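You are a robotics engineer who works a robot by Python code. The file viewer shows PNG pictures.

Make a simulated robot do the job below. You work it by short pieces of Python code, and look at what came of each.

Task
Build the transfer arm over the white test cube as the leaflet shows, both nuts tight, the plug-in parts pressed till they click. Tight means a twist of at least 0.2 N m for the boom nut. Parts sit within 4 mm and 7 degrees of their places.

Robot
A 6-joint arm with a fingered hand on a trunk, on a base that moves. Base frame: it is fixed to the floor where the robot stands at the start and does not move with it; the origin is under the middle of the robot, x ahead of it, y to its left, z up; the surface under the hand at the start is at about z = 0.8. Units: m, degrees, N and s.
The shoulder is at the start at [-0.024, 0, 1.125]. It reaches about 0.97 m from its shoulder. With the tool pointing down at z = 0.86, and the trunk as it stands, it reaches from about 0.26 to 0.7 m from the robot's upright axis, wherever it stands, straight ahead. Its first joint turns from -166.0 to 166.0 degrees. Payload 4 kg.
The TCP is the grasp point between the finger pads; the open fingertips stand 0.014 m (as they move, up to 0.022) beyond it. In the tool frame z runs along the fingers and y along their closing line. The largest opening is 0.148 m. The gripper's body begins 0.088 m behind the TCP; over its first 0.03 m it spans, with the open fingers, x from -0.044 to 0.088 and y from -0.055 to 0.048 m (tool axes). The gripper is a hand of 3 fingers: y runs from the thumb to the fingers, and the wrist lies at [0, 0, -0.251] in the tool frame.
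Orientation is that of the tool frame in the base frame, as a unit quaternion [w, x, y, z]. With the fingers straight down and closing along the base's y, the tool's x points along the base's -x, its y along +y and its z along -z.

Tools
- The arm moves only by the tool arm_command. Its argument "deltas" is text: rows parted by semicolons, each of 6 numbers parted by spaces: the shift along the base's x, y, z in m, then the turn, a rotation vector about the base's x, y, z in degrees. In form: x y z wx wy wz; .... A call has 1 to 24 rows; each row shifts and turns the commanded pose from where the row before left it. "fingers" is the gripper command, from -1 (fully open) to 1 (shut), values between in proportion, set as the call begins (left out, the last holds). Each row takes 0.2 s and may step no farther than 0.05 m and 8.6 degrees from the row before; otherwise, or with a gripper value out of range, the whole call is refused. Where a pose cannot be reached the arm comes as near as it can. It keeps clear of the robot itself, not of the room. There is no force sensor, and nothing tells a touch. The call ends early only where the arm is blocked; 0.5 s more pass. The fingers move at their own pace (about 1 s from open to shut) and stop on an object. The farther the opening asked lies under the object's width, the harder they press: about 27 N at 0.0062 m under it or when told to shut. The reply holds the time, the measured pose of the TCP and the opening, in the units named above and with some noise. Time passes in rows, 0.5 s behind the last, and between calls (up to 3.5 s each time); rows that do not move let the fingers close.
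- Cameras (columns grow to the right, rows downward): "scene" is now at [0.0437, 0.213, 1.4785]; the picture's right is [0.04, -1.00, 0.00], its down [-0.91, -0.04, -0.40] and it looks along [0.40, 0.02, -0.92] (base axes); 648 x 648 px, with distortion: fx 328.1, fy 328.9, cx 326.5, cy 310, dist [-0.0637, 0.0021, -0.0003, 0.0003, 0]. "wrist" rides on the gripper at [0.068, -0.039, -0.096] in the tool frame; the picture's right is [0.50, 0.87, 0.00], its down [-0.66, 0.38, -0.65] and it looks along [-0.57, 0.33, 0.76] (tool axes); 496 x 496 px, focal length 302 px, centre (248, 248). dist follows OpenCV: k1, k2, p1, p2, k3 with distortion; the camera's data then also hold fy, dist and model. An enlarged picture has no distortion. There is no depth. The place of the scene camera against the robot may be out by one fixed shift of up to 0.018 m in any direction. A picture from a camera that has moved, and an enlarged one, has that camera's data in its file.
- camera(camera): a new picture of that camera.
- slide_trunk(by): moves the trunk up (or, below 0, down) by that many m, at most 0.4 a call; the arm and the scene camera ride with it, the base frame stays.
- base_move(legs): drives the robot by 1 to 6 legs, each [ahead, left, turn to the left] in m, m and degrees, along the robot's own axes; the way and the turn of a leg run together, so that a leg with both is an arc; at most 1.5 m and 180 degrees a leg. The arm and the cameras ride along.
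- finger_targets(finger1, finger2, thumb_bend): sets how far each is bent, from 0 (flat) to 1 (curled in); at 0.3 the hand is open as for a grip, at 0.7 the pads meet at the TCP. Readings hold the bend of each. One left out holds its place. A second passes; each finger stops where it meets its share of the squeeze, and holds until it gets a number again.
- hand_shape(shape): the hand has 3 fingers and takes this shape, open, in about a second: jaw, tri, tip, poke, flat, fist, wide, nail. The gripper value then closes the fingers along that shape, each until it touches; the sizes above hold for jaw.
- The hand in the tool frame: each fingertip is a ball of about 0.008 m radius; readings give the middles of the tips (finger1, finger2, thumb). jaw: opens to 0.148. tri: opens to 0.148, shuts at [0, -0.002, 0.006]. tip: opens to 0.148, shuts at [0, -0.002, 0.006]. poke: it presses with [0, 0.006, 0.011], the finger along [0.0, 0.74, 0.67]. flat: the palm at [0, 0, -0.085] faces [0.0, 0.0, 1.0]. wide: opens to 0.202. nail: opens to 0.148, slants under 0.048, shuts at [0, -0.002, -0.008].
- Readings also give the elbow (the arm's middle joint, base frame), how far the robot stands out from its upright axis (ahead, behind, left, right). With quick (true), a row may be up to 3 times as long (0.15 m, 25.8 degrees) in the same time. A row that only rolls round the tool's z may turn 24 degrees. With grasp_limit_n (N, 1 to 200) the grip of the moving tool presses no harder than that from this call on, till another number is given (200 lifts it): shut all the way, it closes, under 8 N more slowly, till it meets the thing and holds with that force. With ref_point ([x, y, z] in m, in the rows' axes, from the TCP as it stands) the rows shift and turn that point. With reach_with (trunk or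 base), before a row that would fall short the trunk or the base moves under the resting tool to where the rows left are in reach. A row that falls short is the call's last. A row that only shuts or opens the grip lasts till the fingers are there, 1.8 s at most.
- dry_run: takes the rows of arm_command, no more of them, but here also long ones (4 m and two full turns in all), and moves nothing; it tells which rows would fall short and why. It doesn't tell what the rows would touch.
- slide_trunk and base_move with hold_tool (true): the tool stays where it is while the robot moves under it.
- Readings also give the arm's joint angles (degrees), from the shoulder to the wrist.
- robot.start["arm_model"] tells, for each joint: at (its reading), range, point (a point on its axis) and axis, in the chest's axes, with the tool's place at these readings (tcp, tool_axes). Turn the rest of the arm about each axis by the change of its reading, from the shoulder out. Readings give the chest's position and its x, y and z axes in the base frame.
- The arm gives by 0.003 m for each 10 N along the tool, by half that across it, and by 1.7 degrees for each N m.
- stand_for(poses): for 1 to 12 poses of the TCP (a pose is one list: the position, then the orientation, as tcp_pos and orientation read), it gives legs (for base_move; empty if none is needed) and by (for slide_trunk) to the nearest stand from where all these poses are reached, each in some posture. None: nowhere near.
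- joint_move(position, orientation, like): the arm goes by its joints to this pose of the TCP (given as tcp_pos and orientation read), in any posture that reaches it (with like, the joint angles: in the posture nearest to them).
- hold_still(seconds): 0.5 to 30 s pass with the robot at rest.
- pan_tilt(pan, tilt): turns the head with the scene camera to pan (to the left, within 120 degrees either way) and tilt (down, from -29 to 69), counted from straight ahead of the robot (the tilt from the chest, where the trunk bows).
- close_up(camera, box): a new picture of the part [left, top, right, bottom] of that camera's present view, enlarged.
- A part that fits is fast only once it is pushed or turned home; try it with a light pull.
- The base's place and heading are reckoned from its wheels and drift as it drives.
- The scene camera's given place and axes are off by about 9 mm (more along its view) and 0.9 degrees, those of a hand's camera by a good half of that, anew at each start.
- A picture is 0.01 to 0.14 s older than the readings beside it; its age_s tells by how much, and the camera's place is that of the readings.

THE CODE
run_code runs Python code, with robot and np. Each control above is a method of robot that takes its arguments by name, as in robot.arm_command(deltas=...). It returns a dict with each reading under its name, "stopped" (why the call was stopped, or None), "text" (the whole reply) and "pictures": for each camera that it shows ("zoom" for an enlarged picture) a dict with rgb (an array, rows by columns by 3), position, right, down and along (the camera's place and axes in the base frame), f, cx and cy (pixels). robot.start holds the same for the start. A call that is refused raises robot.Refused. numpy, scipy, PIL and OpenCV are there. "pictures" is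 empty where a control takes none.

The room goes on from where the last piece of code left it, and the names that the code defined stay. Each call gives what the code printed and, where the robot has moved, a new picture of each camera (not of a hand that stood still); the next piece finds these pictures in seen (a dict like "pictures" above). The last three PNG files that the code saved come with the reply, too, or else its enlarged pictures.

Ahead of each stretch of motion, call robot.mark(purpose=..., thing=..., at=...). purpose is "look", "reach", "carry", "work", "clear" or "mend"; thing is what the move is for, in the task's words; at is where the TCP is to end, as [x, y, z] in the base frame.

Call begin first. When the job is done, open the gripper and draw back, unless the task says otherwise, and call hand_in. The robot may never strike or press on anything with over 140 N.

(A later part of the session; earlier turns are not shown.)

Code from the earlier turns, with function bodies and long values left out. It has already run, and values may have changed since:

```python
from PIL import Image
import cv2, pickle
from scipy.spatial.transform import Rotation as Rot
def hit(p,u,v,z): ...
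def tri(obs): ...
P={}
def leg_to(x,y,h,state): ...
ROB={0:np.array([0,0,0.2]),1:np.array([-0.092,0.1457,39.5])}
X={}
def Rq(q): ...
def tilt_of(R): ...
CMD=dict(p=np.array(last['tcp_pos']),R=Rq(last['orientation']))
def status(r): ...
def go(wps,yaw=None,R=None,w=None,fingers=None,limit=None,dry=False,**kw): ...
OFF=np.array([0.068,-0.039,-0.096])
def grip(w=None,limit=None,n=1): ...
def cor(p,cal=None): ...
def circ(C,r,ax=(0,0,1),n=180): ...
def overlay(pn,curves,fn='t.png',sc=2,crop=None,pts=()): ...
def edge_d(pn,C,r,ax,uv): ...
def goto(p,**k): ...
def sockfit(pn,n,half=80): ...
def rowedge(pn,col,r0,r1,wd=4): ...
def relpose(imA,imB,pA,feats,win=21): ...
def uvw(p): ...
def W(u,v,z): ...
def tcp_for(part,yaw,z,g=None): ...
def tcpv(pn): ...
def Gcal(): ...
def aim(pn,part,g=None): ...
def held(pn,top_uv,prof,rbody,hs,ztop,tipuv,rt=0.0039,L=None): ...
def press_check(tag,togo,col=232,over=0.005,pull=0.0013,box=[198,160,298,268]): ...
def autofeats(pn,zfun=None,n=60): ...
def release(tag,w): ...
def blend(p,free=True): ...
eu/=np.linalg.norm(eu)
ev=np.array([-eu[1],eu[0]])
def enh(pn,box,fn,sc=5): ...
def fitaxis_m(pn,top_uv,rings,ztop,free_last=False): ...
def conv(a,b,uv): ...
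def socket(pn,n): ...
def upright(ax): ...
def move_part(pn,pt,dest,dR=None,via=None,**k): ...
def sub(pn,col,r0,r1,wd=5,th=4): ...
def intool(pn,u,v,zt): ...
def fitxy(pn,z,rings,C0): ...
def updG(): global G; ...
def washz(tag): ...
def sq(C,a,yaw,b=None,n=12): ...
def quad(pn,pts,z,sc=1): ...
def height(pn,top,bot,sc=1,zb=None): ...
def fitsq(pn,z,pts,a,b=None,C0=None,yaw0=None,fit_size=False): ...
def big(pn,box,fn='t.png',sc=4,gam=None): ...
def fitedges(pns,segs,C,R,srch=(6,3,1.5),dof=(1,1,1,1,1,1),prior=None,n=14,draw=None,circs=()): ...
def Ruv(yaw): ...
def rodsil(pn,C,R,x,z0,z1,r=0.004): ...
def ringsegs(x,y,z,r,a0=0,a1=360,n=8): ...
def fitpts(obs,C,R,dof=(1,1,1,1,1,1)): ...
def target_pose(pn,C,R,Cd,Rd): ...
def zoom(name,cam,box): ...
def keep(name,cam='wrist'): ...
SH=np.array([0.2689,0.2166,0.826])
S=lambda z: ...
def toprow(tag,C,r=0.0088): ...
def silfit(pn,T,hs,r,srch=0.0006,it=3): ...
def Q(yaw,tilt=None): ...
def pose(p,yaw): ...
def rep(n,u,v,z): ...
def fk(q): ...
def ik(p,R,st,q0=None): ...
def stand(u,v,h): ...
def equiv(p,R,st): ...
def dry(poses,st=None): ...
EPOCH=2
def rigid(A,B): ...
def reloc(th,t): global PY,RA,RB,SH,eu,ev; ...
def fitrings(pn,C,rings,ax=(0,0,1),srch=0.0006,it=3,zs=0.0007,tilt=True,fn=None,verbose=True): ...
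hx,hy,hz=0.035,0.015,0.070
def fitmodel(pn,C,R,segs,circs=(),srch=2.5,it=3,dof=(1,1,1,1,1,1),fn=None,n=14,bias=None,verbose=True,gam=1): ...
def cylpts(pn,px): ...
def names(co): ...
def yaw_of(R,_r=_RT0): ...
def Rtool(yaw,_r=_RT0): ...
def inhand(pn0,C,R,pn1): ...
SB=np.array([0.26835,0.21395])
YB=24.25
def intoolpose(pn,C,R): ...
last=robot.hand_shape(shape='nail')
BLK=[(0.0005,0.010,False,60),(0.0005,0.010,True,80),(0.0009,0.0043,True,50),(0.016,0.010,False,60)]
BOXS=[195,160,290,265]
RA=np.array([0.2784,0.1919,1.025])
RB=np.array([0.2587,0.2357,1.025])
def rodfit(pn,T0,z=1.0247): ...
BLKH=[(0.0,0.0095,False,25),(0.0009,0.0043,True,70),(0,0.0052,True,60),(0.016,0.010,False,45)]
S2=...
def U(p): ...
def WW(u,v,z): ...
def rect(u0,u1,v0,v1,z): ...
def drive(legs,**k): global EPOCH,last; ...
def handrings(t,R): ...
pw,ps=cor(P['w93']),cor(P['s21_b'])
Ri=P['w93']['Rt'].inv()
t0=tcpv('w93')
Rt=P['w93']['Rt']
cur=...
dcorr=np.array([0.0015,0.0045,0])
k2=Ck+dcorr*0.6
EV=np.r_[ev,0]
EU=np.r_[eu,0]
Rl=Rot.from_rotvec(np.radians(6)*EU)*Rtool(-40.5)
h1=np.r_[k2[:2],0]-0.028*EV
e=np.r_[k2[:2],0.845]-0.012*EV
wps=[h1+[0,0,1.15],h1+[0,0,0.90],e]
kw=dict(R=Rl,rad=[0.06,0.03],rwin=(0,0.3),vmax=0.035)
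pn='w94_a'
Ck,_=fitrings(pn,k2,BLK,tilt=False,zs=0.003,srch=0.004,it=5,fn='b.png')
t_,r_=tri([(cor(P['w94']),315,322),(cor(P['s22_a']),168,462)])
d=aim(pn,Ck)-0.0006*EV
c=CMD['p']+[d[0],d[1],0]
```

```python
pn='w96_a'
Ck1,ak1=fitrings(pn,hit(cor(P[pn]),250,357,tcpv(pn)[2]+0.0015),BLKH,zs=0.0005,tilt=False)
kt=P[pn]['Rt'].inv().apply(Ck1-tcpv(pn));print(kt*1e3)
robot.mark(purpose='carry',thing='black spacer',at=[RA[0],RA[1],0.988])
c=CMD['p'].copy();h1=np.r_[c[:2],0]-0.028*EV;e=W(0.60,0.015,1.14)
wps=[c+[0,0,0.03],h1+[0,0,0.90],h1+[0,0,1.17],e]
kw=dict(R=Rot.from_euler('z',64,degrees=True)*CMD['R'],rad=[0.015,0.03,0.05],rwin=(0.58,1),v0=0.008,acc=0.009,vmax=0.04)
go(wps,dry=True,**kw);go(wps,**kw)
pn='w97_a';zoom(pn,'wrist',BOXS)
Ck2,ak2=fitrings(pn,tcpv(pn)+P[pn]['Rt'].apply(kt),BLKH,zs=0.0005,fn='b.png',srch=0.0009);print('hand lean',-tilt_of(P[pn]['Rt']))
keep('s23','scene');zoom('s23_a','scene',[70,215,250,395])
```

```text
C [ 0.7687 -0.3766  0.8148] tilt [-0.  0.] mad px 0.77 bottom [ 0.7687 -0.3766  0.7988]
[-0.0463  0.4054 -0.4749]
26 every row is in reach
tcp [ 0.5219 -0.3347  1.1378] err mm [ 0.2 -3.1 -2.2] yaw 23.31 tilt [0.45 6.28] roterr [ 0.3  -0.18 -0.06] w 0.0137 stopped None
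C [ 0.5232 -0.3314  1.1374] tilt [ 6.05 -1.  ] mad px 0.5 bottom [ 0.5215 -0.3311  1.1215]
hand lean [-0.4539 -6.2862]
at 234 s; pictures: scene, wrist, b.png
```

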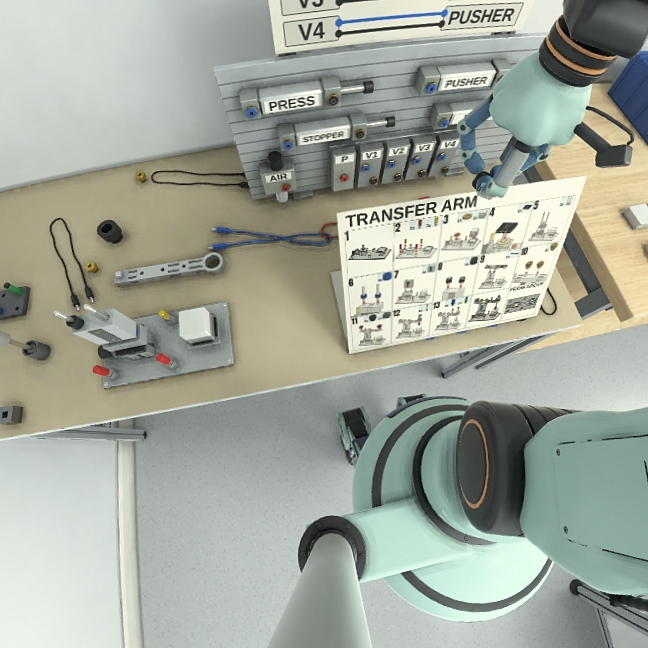

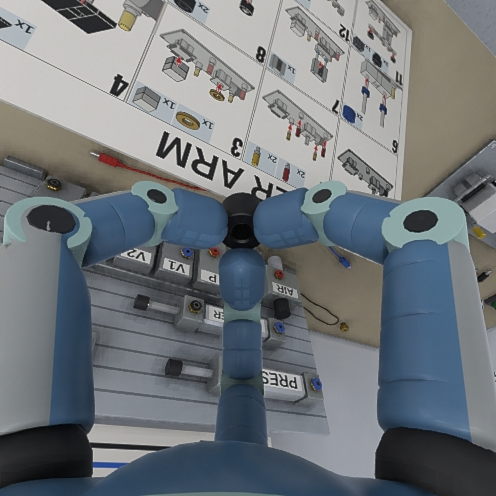

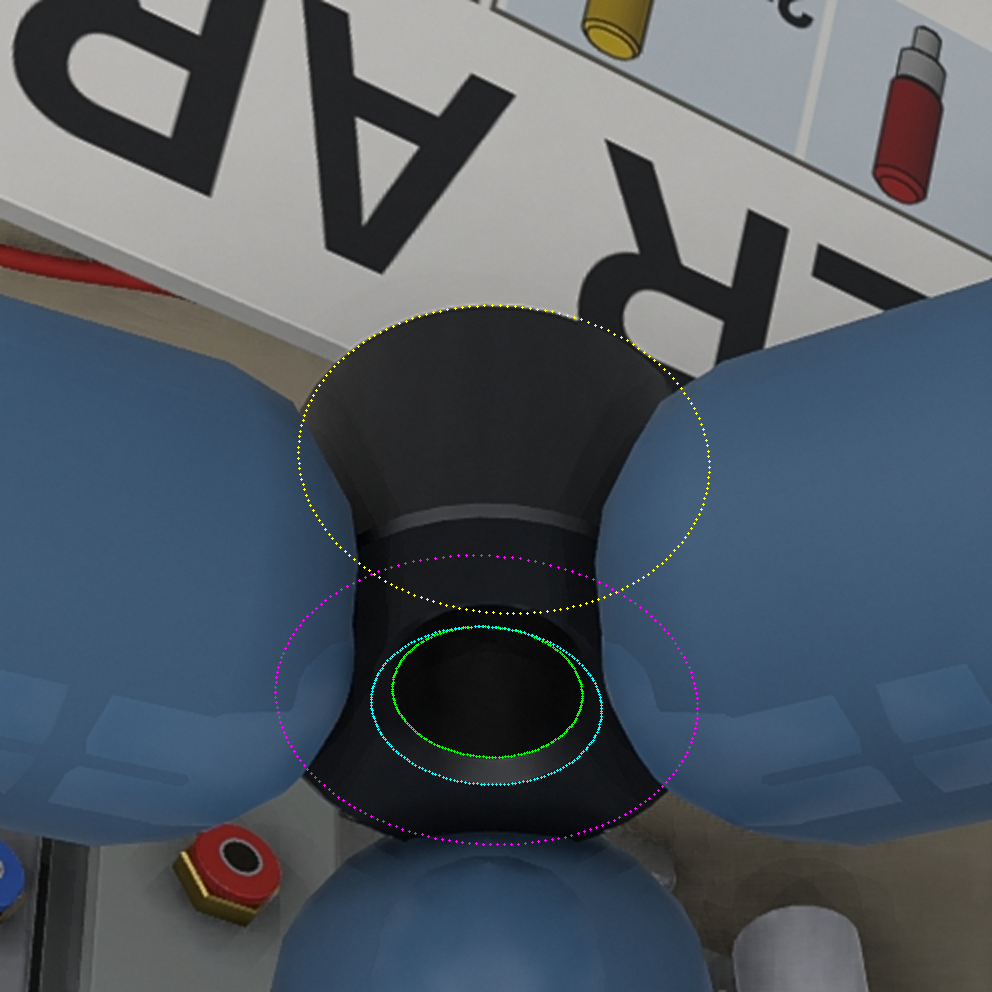

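```python
def bright(pn,g=0.5):
    q=dict(P[pn]);q['rgb']=(255*(P[pn]['rgb']/255.)**g).astype(np.uint8);P[pn+'g']=q;return pn+'g'
BLKH=[(0.0,0.0095,False,22),(0.0009,0.0043,True,80),(0,0.0052,True,70),(0.016,0.010,False,45),(0.0005,0.010,True,50)]
for pn,uv0,hz_ in(('w89_a',(222,357),0.0016),('w97_a',(247,347),0.0003)):
    axt=-P[pn]['Rt'].apply([0,0,1.0])
    c_,a_=fitrings(bright(pn),hit(cor(P[pn]),*uv0,tcpv(pn)[2]+hz_),BLKH[:4],ax=axt,zs=0.001,fn='b.png',srch=0.0005);Ri=P[pn]['Rt'].inv()
    print('in tool',Ri.apply(c_-tcpv(pn))*1e3,np.degrees(Ri.apply(a_)[:2]))
kt=Ri.apply(c_-tcpv(pn));ka=Ri.apply(a_)
big('s23_a',[0,0,648,648],'a.png',sc=1)
overlay('s23_a',[[X[n] for n in['bush','nut1','boomH1','boomH2']]+[RA,RB]]+[circ(W(a*0.062,b*0.048,0.867 if b<0 else 0.856),0.006,n=20) for a in(1,-1) for b in(1,-1)],'a.png',sc=2)
```

```text
C [0.2592 0.2352 1.0514] tilt [-2.37  0.31] mad px 0.31 bottom [0.2598 0.2351 1.0354]
in tool [-0.5959 -2.1105 -1.2236] [ 2.0024 -1.3064]
C [ 0.5214 -0.3336  1.1395] tilt [-0.45 -6.2 ] mad px 0.36 bottom [ 0.5216 -0.3319  1.1236]
in tool [ 0.7387 -0.6275 -0.256 ] [-0.0361  0.0773]
at 234 s; pictures: b.png, a.png
```

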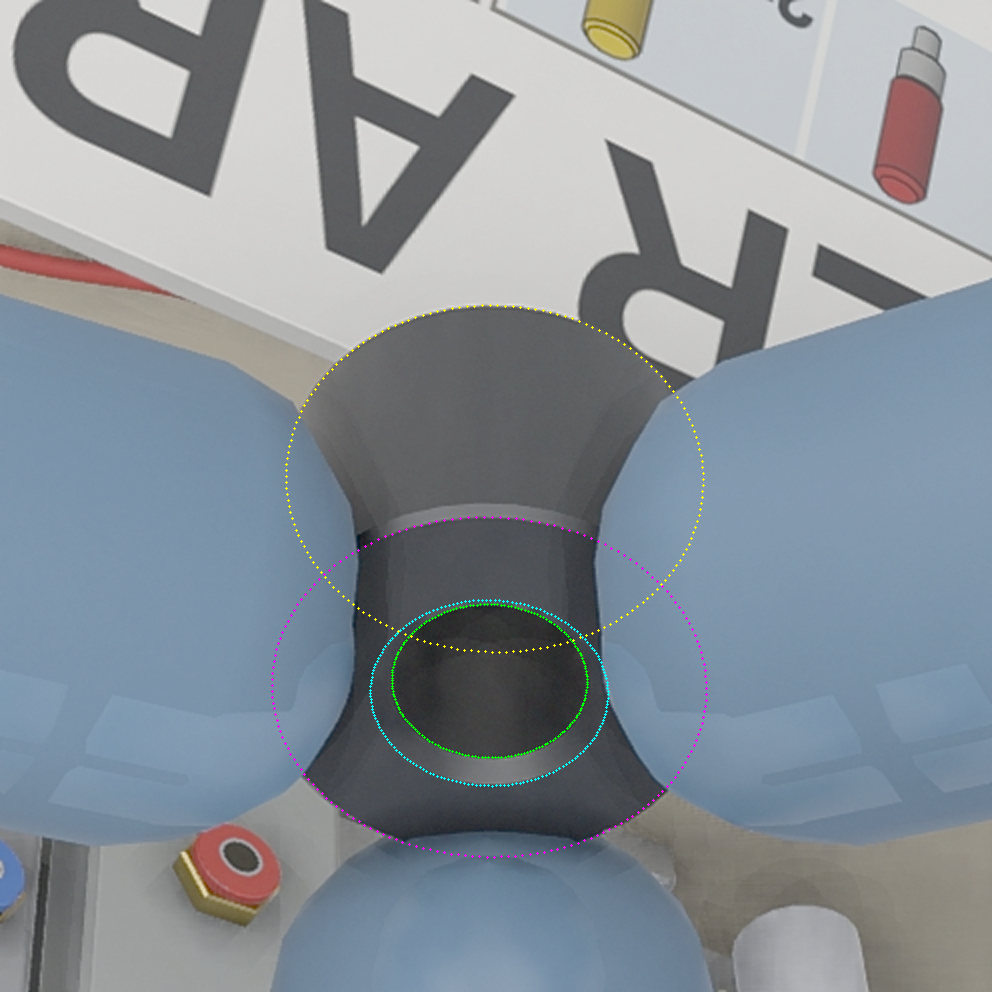

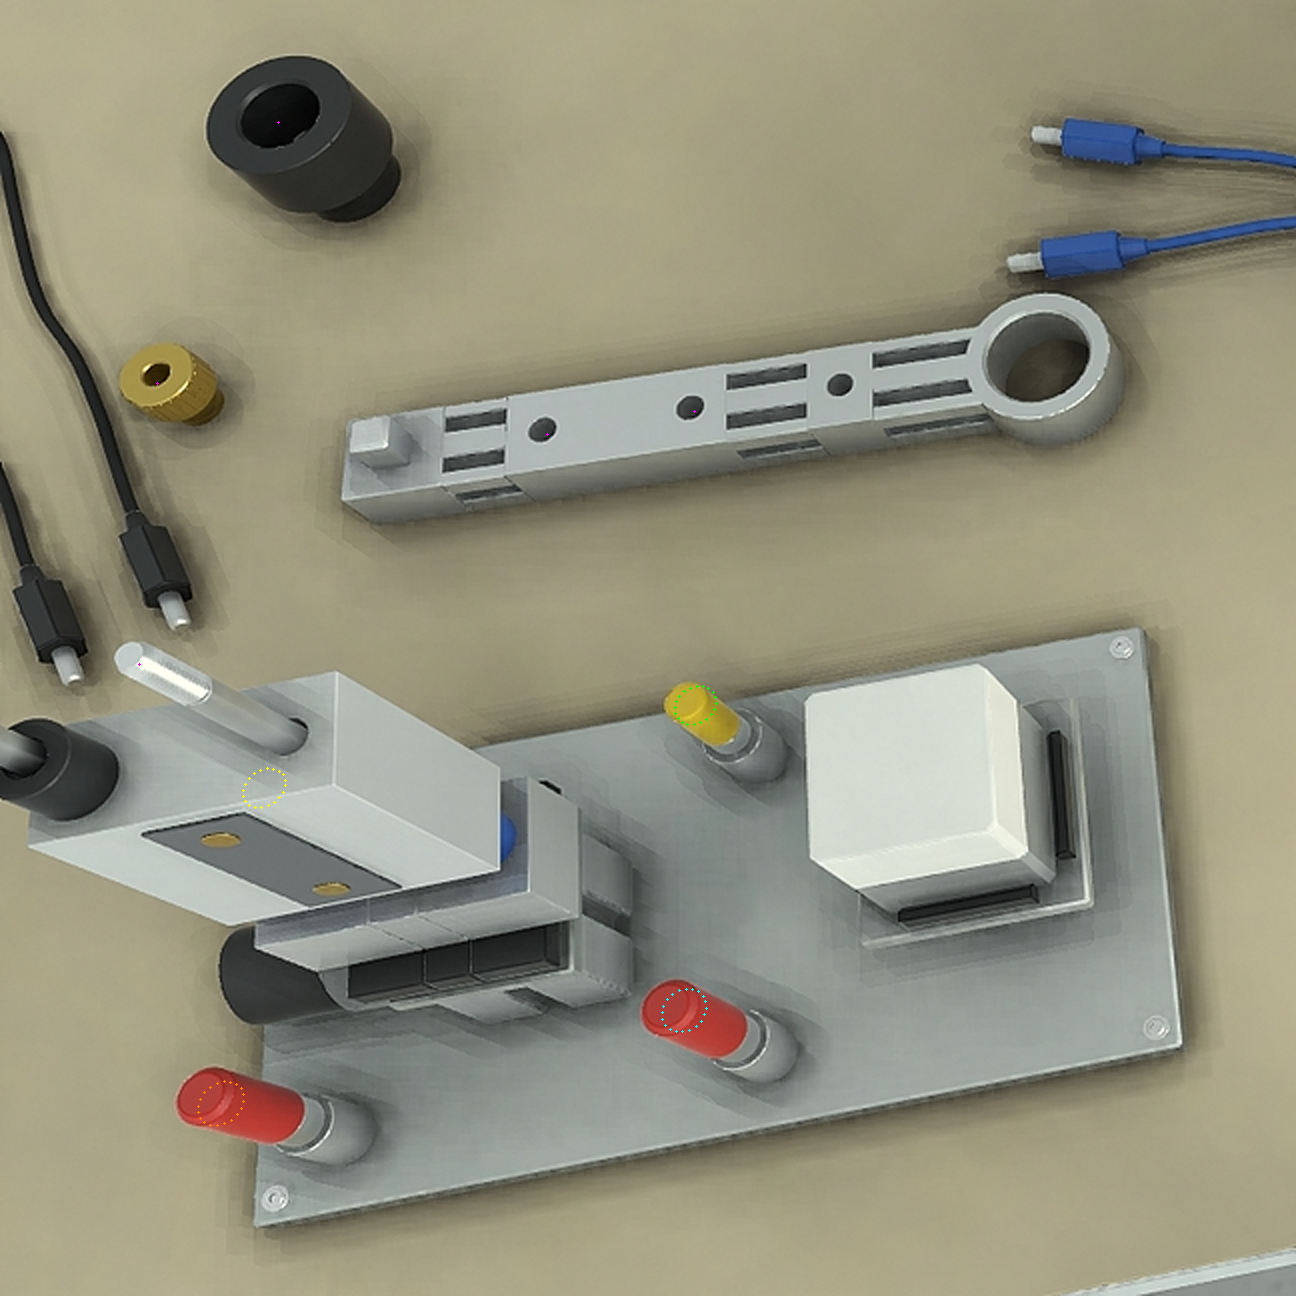

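```python
st4=stand(-0.075,-0.244,last['robot x, y, heading'][2]);lg=leg_to(*st4,last['robot x, y, heading']);print(lg)
drive([lg])
keep('w98');keep('s24','scene');zoom('s24_a','scene',[330,130,530,360])
overlay('s24_a',[[X[n] for n in['bush','nut1','boomH1','boomH2','nutFar']]+[RA,RB]]+[circ(W(a*0.062,b*0.048,0.867 if b<0 else 0.856),0.006,n=20) for a in(1,-1) for b in(1,-1)],'a.png',sc=2)
```

```text
[0.04710117559227004, 0.6024115586040855, 0.0]
None [ 0.0048  0.1806 23.8   ] [-0.076 -0.255  0.   ] hand [-0.006  0.054  1.14 ]
tcp [0.3222 0.2339 1.1372] err mm [ 5.8 -6.1 -2.8] yaw 23.57 tilt [0.21 6.24] roterr [ 0.26  0.04 -0.4 ] w 0.0131 stopped None
at 240 s; pictures: scene, wrist, a.png
```

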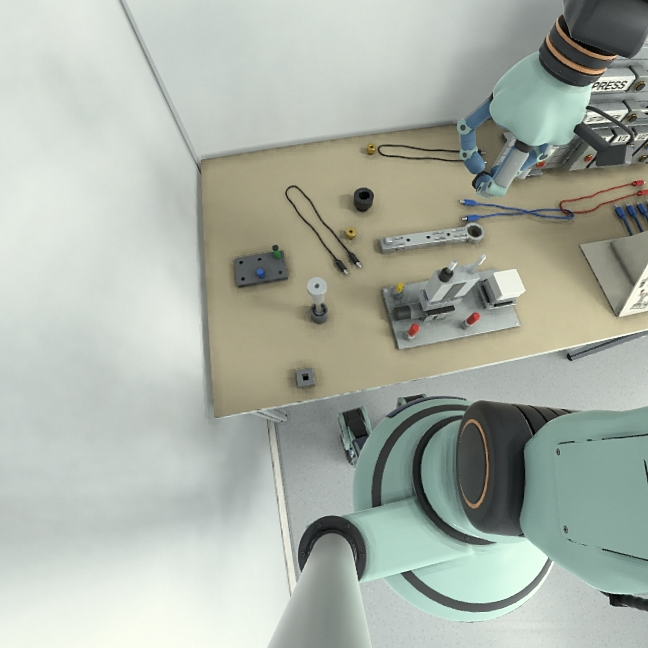

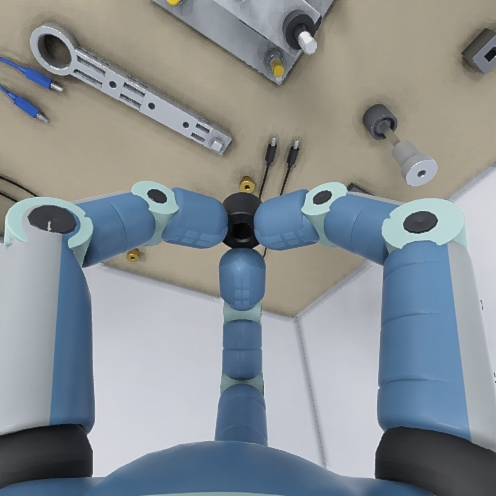

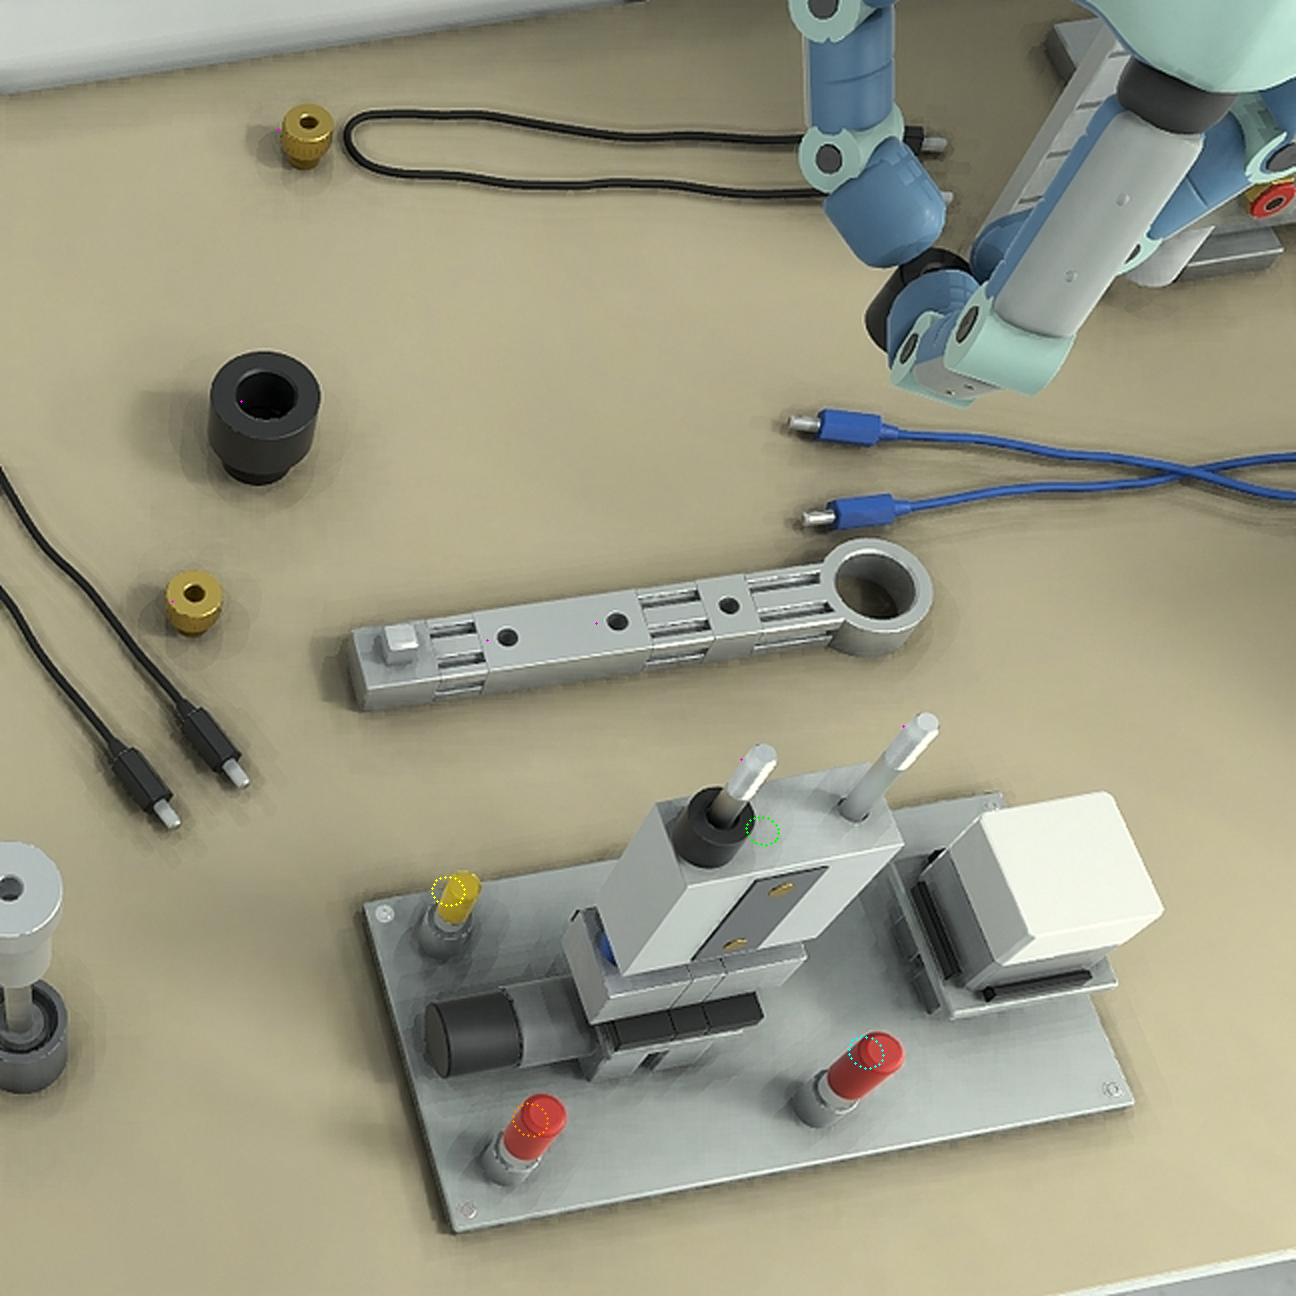

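```python
def resync():
    r=np.array(last['tcp_pos']);raw=P[[k for k in P if k.startswith('w')][-1]];raw=raw['rawpos']-raw['Rt'].apply(OFF)
    print('reading',r,'camera says',raw);CMD['p']=np.r_[(r+raw)[:2]/2,CMD['p'][2]]
    e=(Rq(last['orientation'])*CMD['R'].inv()).as_rotvec();CMD['R']=Rot.from_rotvec([0,0,e[2]])*CMD['R'];status(last)
resync()
keep('w98');zoom('w98_a','wrist',[20,10,250,200]);zoom('w98_b','wrist',[245,0,345,100]);zoom('w98_c','wrist',[355,95,455,195]);zoom('w98_d','wrist',[95,215,175,295]);zoom('w98_e','wrist',[207,145,287,225])
big('w98_a',[0,0,496,496],'a.png',sc=2)
Image.fromarray(np.vstack([np.hstack([P['w98_b']['rgb'],P['w98_c']['rgb']]),np.hstack([P['w98_d']['rgb'],P['w98_e']['rgb']])])).save('b.png')
```

```text
reading [0.3222 0.2339 1.1372] camera says [0.3216 0.234  1.1383]
tcp [0.3222 0.2339 1.1372] err mm [ 0.3 -0.  -2.8] yaw 23.57 tilt [0.21 6.24] roterr [ 0.26  0.03 -0.  ] w 0.0131 stopped None
at 240 s; pictures: a.png, b.png
```

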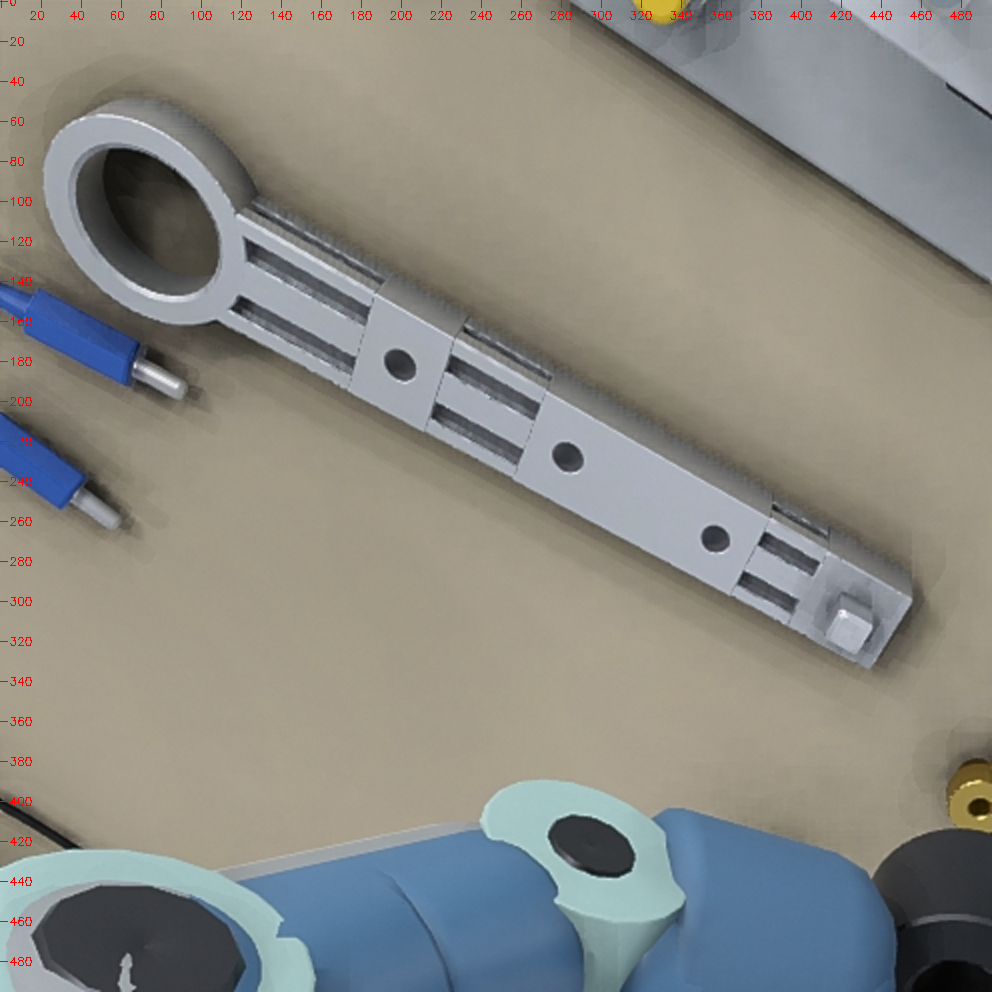

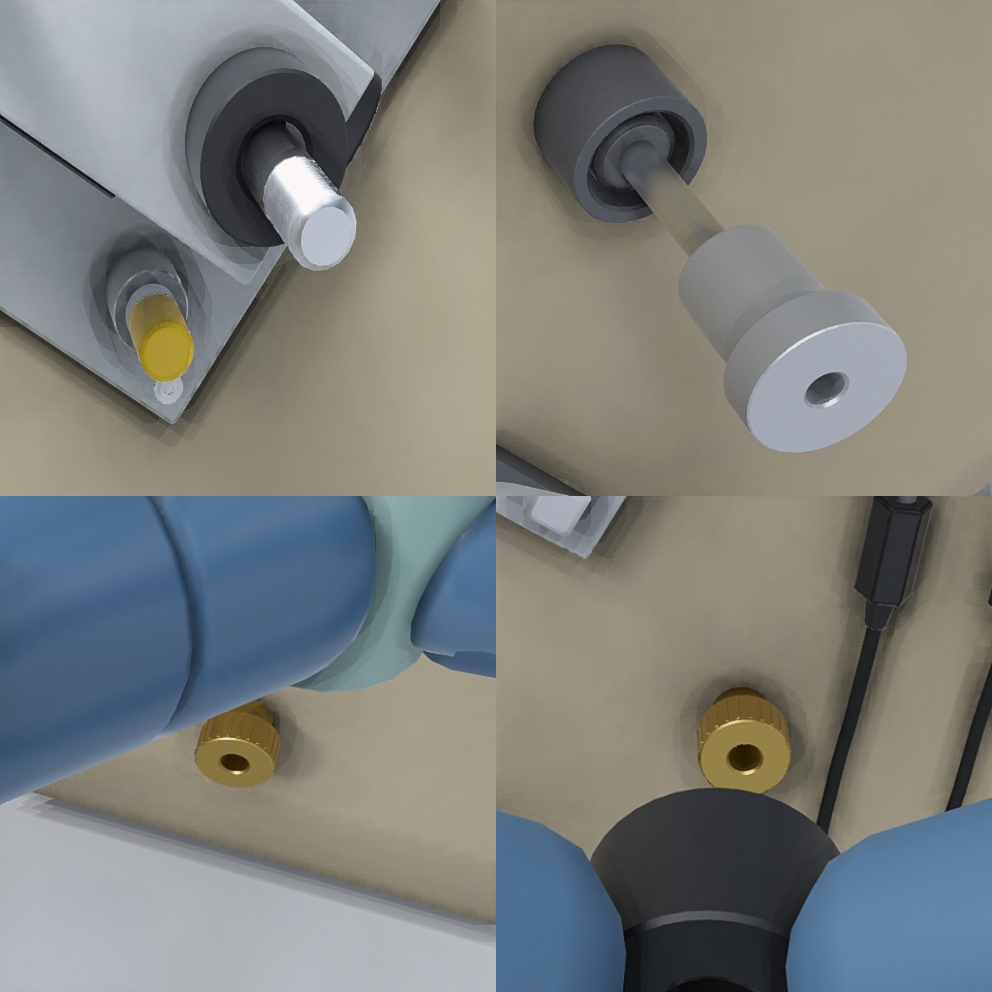

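```python
print([k for k in X if 'suc' in k.lower() or 'cw' in k.lower() or 'weight' in k.lower()])
# boom as seen in the last stand's best view
p=cor(P['w92_a']);old={'boomH1':hit(p,317,165.5,0.8186),'boomH2':hit(p,236.5,227.5,0.8186),'boomH3':hit(p,162.5,285,0.8186)};print({k:np.round(v-X.get(k,v),4) for k,v in old.items()})
new={'boomH1':hit(cor(P['w98_a']),357.5,269,0.8186),'boomH2':hit(cor(P['w98_a']),283.5,228,0.8186),'boomH3':hit(cor(P['w98_a']),200,182.5,0.8186),
'RB':hit(cor(P['w98_b']),326,234,1.0247),'nut1':hit(cor(P['w98_e']),248,262,0.8207),'nutFar':hit(cor(P['w98_d']),235,267,0.8207),'suc':hit(cor(P['w98_c']),330,388,0.9487)}
old.update(RB=RB,nut1=X['nut1'],nutFar=X['nutFar'])
ks=list(old);th,t=rigid([old[k] for k in ks],[new[k] for k in ks]);print(ks)
X['boomH3']=old['boomH3'];SH[:2]=SB;PY=YB;eu=np.array([np.sin(np.radians(PY)),-np.cos(np.radians(PY))]);ev=np.array([np.cos(np.radians(PY)),np.sin(np.radians(PY))])
reloc(th,t);EV=np.r_[ev,0];EU=np.r_[eu,0]
for k in('boomH1','boomH2','boomH3','nut1','suc'):X[k]=new[k]
print(new['RB'],RB,np.linalg.norm(X['nutFar'][:2]-ROB[EPOCH][:2]))
```

```text
['suct', 'cwHole']
{'boomH1': array([-0.0025,  0.0014,  0.    ]), 'boomH2': array([-0.0021,  0.0014, -0.0001]), 'boomH3': array([-0.0021,  0.0017, -0.0001])}
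turn deg -0.8562741503962027 res mm [[-0.71, 0.28], [-0.34, 0.56], [-0.07, 0.59], [1.27, -0.05], [1.08, -1.02], [-1.23, -0.35]]
['boomH1', 'boomH2', 'boomH3', 'RB', 'nut1', 'nutFar']
SH [0.2717 0.2071 0.826 ] PY 23.393725849603797 RA [0.2814 0.1849 1.025 ] RB [0.2624 0.229  1.025 ] robot uv [-0.0817 -0.2555  0.    ]
[0.2611 0.229  1.0247] [0.2624 0.229  1.025 ] 0.7301419154234067
at 240 s; pictures: none, as the robot has not moved
```

```python
dB=new['RB']-RB;RA=RA+dB*[1,1,0]*0.8;RB=RB+dB*[1,1,0]*0.8
end=tcp_for(RA,23.5,1.0247+0.016+0.012,g=np.r_[kt[:2],0])
wps=[end+[0,0,0.035],end];kw=dict(yaw=23.5,rwin=(0,0.7),vmax=0.03,v0=0.01,v1=0.006)
go(wps,dry=True,**kw);go(wps,**kw)
pn='w99_a';zoom(pn,'wrist',BOXS)
def spacerfit(pn,kt,ka,rings,fn='a.png'):
    Rt=P[pn]['Rt'];return fitrings(bright(pn),tcpv(pn)+Rt.apply(kt),rings,ax=Rt.apply(ka),zs=0.001,fn=fn,srch=0.0005)
Ck2,ak2=spacerfit(pn,kt,ka,BLKH[:4])
zoom('w99_b','wrist',[190,60,350,220]);big('w99_b',[0,0,496,496],'c.png',sc=2);big(pn,[0,0,496,496],'b.png',sc=2,gam=0.7)
```

```text
6 every row is in reach
tcp [0.2802 0.1858 1.0489] err mm [-0.6 -0.  -3.8] yaw 23.76 tilt [0.27 0.41] roterr [ 0.41 -0.27  0.27] w 0.0134 stopped None
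C [0.2799 0.1847 1.0515] tilt [-0.89 -0.54] mad px 0.21 bottom [0.2802 0.1849 1.0355]
at 242 s; pictures: scene, wrist, a.png, c.png, b.png
```

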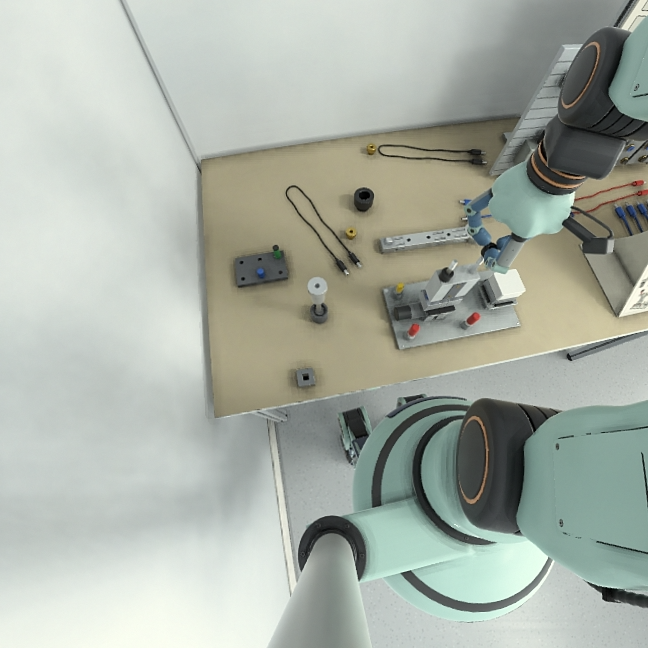

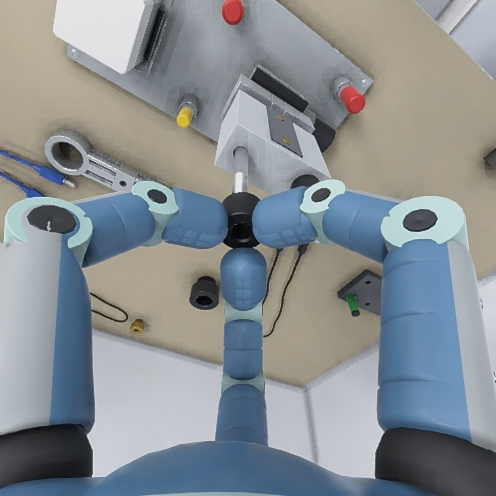

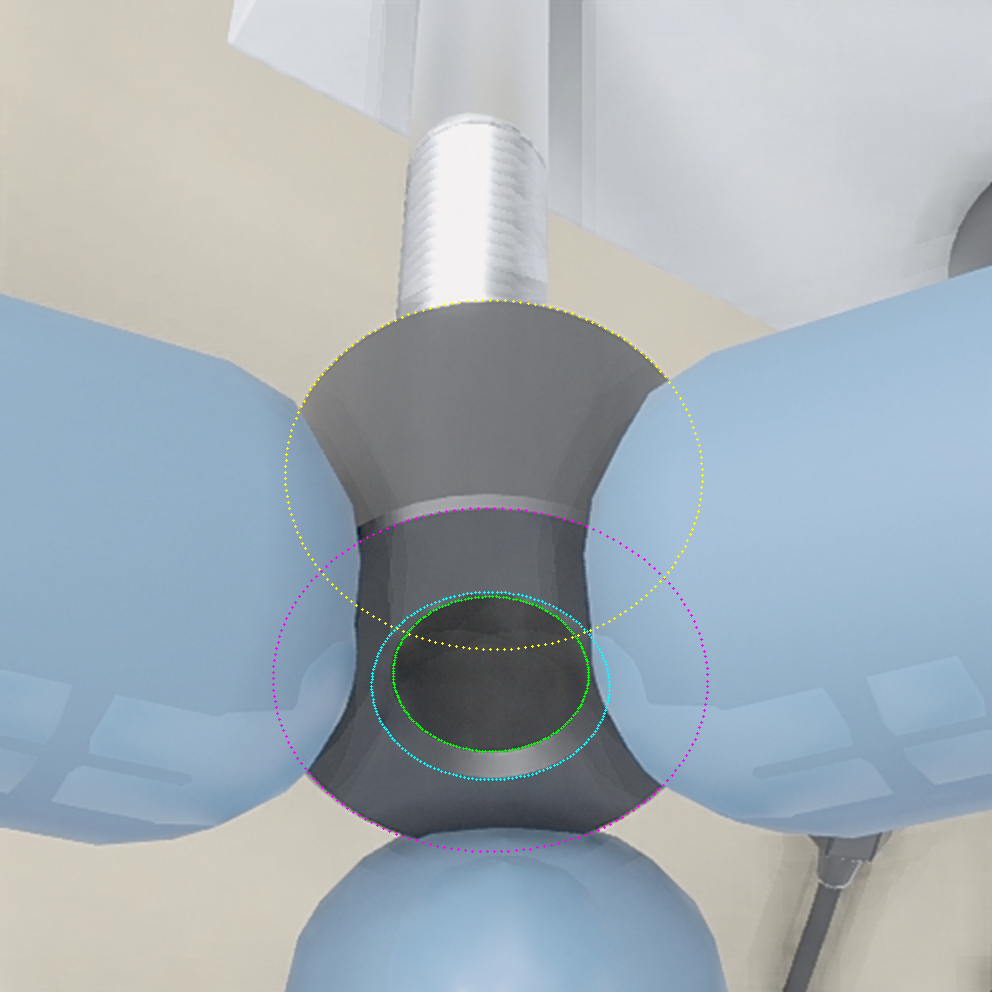

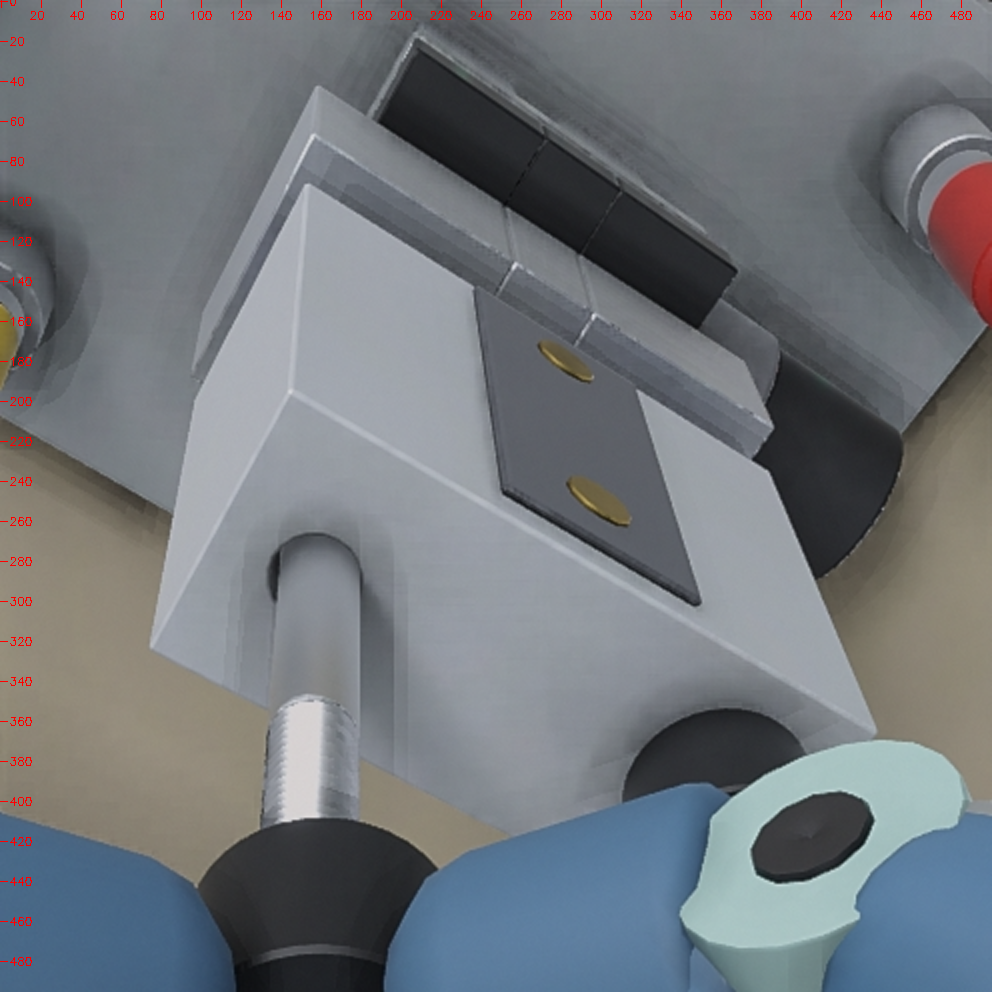

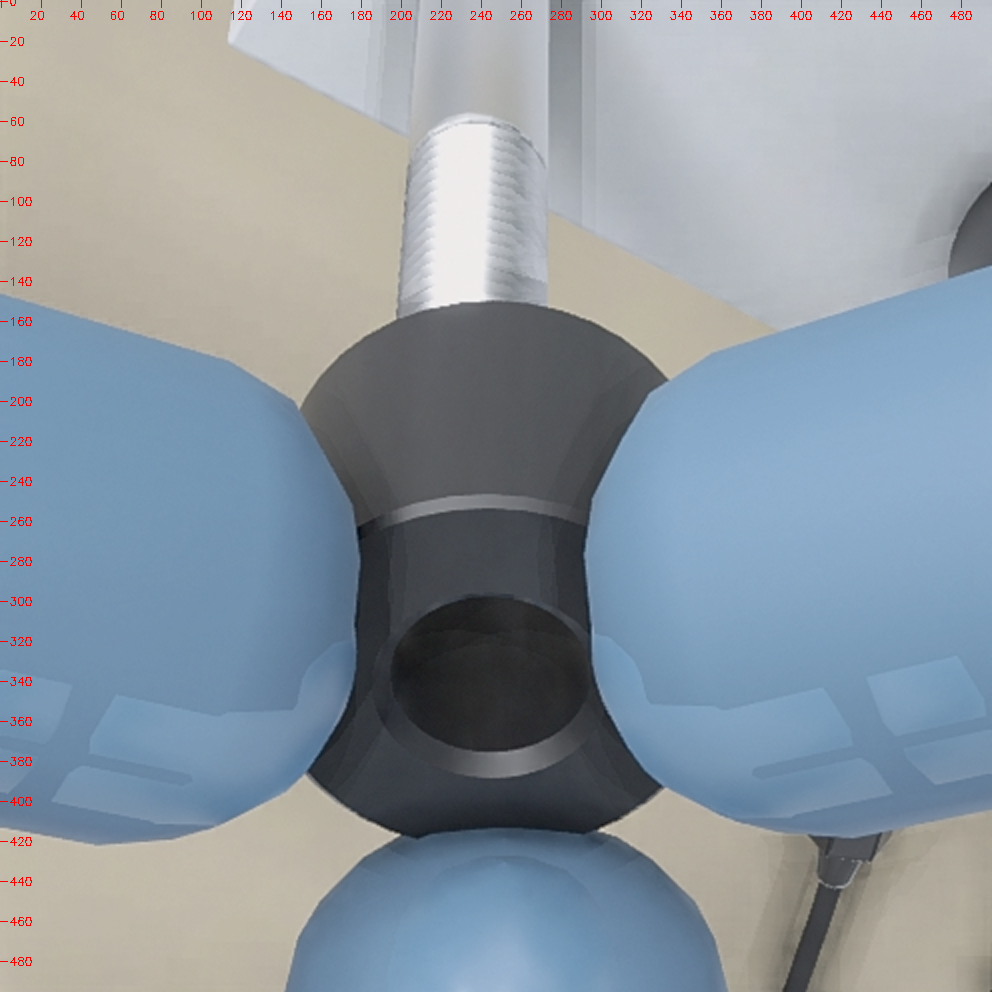

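```python
obs=[('w99_b',(hx,-hy,0),(145.5,195)),('w99_b',(-hx,-hy,0),(438,366)),('w99_b',(hx,hy,0),(75,323)),('w99_b',(hx,-hy,-hz),(153,91.5)),('w99_b',(-hx,-hy,-hz),(385,235)),('w99_b',(hx,hy,-hz),(97,200))]
c_,r_=fitpts(obs,np.r_[SH[:2],0.973],Ruv(PY),(1,1,1,0,0,1))
S3=[tuple(tuple(np.array(q)*[-1,1,1]) for q in s_) for s_ in S2]
c_,r_=fitmodel('w99_b',c_,r_,S3,dof=(1,1,1,0,0,1))
Tb=c_+r_.apply([0.024,0,0.0517]);print('rod A by body',Tb)
T,s=silfit(pn,Tb,[0.008,0.012,0.016],0.004);print(T,s.tolist())
T2,_=fitrings(pn,T,[(0.0197,0.004,False,45)],tilt=False,zs=0.00002,srch=0.001,it=4,fn='b.png')
print((T2-(Ck2-ak2*0.016))*1e3,(T-(Ck2-ak2*0.016))*1e3)
```

```text
C [0.273  0.2071 0.9718] uv [0.5519 1.1725] yaw 23.61 tilt [0. 0.] res px [-0.1 -0.6 -0.2 -0.6 -0.4  1.6  0.9 -1.  -0.9  0.4  0.7  0.2]
w99_b C [0.2732 0.2069 0.9711] uv [0.75 1.31] yaw 23.70 tilt [0. 0.] res [-1.2, -0.0, 0.2, -0.4, -0.2, -0.1, 0.2]
rod A by body [0.2828 0.185  1.0228]
[0.2824 0.1853 1.0228] [[4.0600000000000005, 4.0], [3.955, 3.955], [3.94, 4.0]]
C [0.283  0.1853 1.0228] tilt [ 0. -0.] mad px 0.48 bottom [0.283  0.1853 1.0031]
[  2.8242   0.4451 -12.737 ] [  2.201    0.4356 -12.737 ]
at 242 s; pictures: b.png
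```

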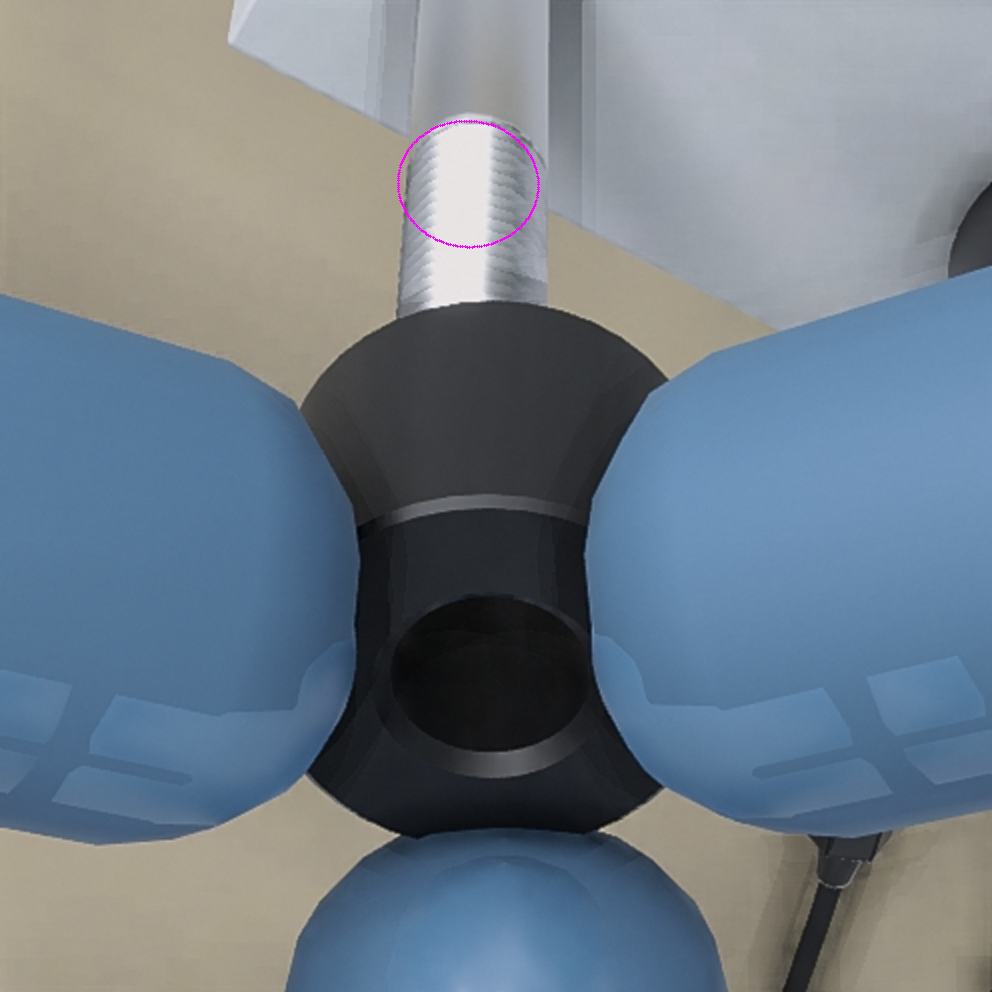

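```python
c=CMD['p']+[0.0020,0.0002,0]
go([c-[0,0,0.006],c-[0,0,0.019]],vmax=0.005,v0=0.005,v1=0.003,rad=0.003)
pn='w100x_a';zoom(pn,'wrist',BOXS);big(pn,[0,0,496,496],'a.png',sc=2,gam=0.55)
```

```text
tcp [0.2828 0.1855 1.0309] err mm [-0.  -0.5 -2.8] yaw 23.76 tilt [0.27 0.41] roterr [ 0.41 -0.27  0.27] w 0.0131 stopped None
at 243 s; pictures: scene, wrist, a.png
```

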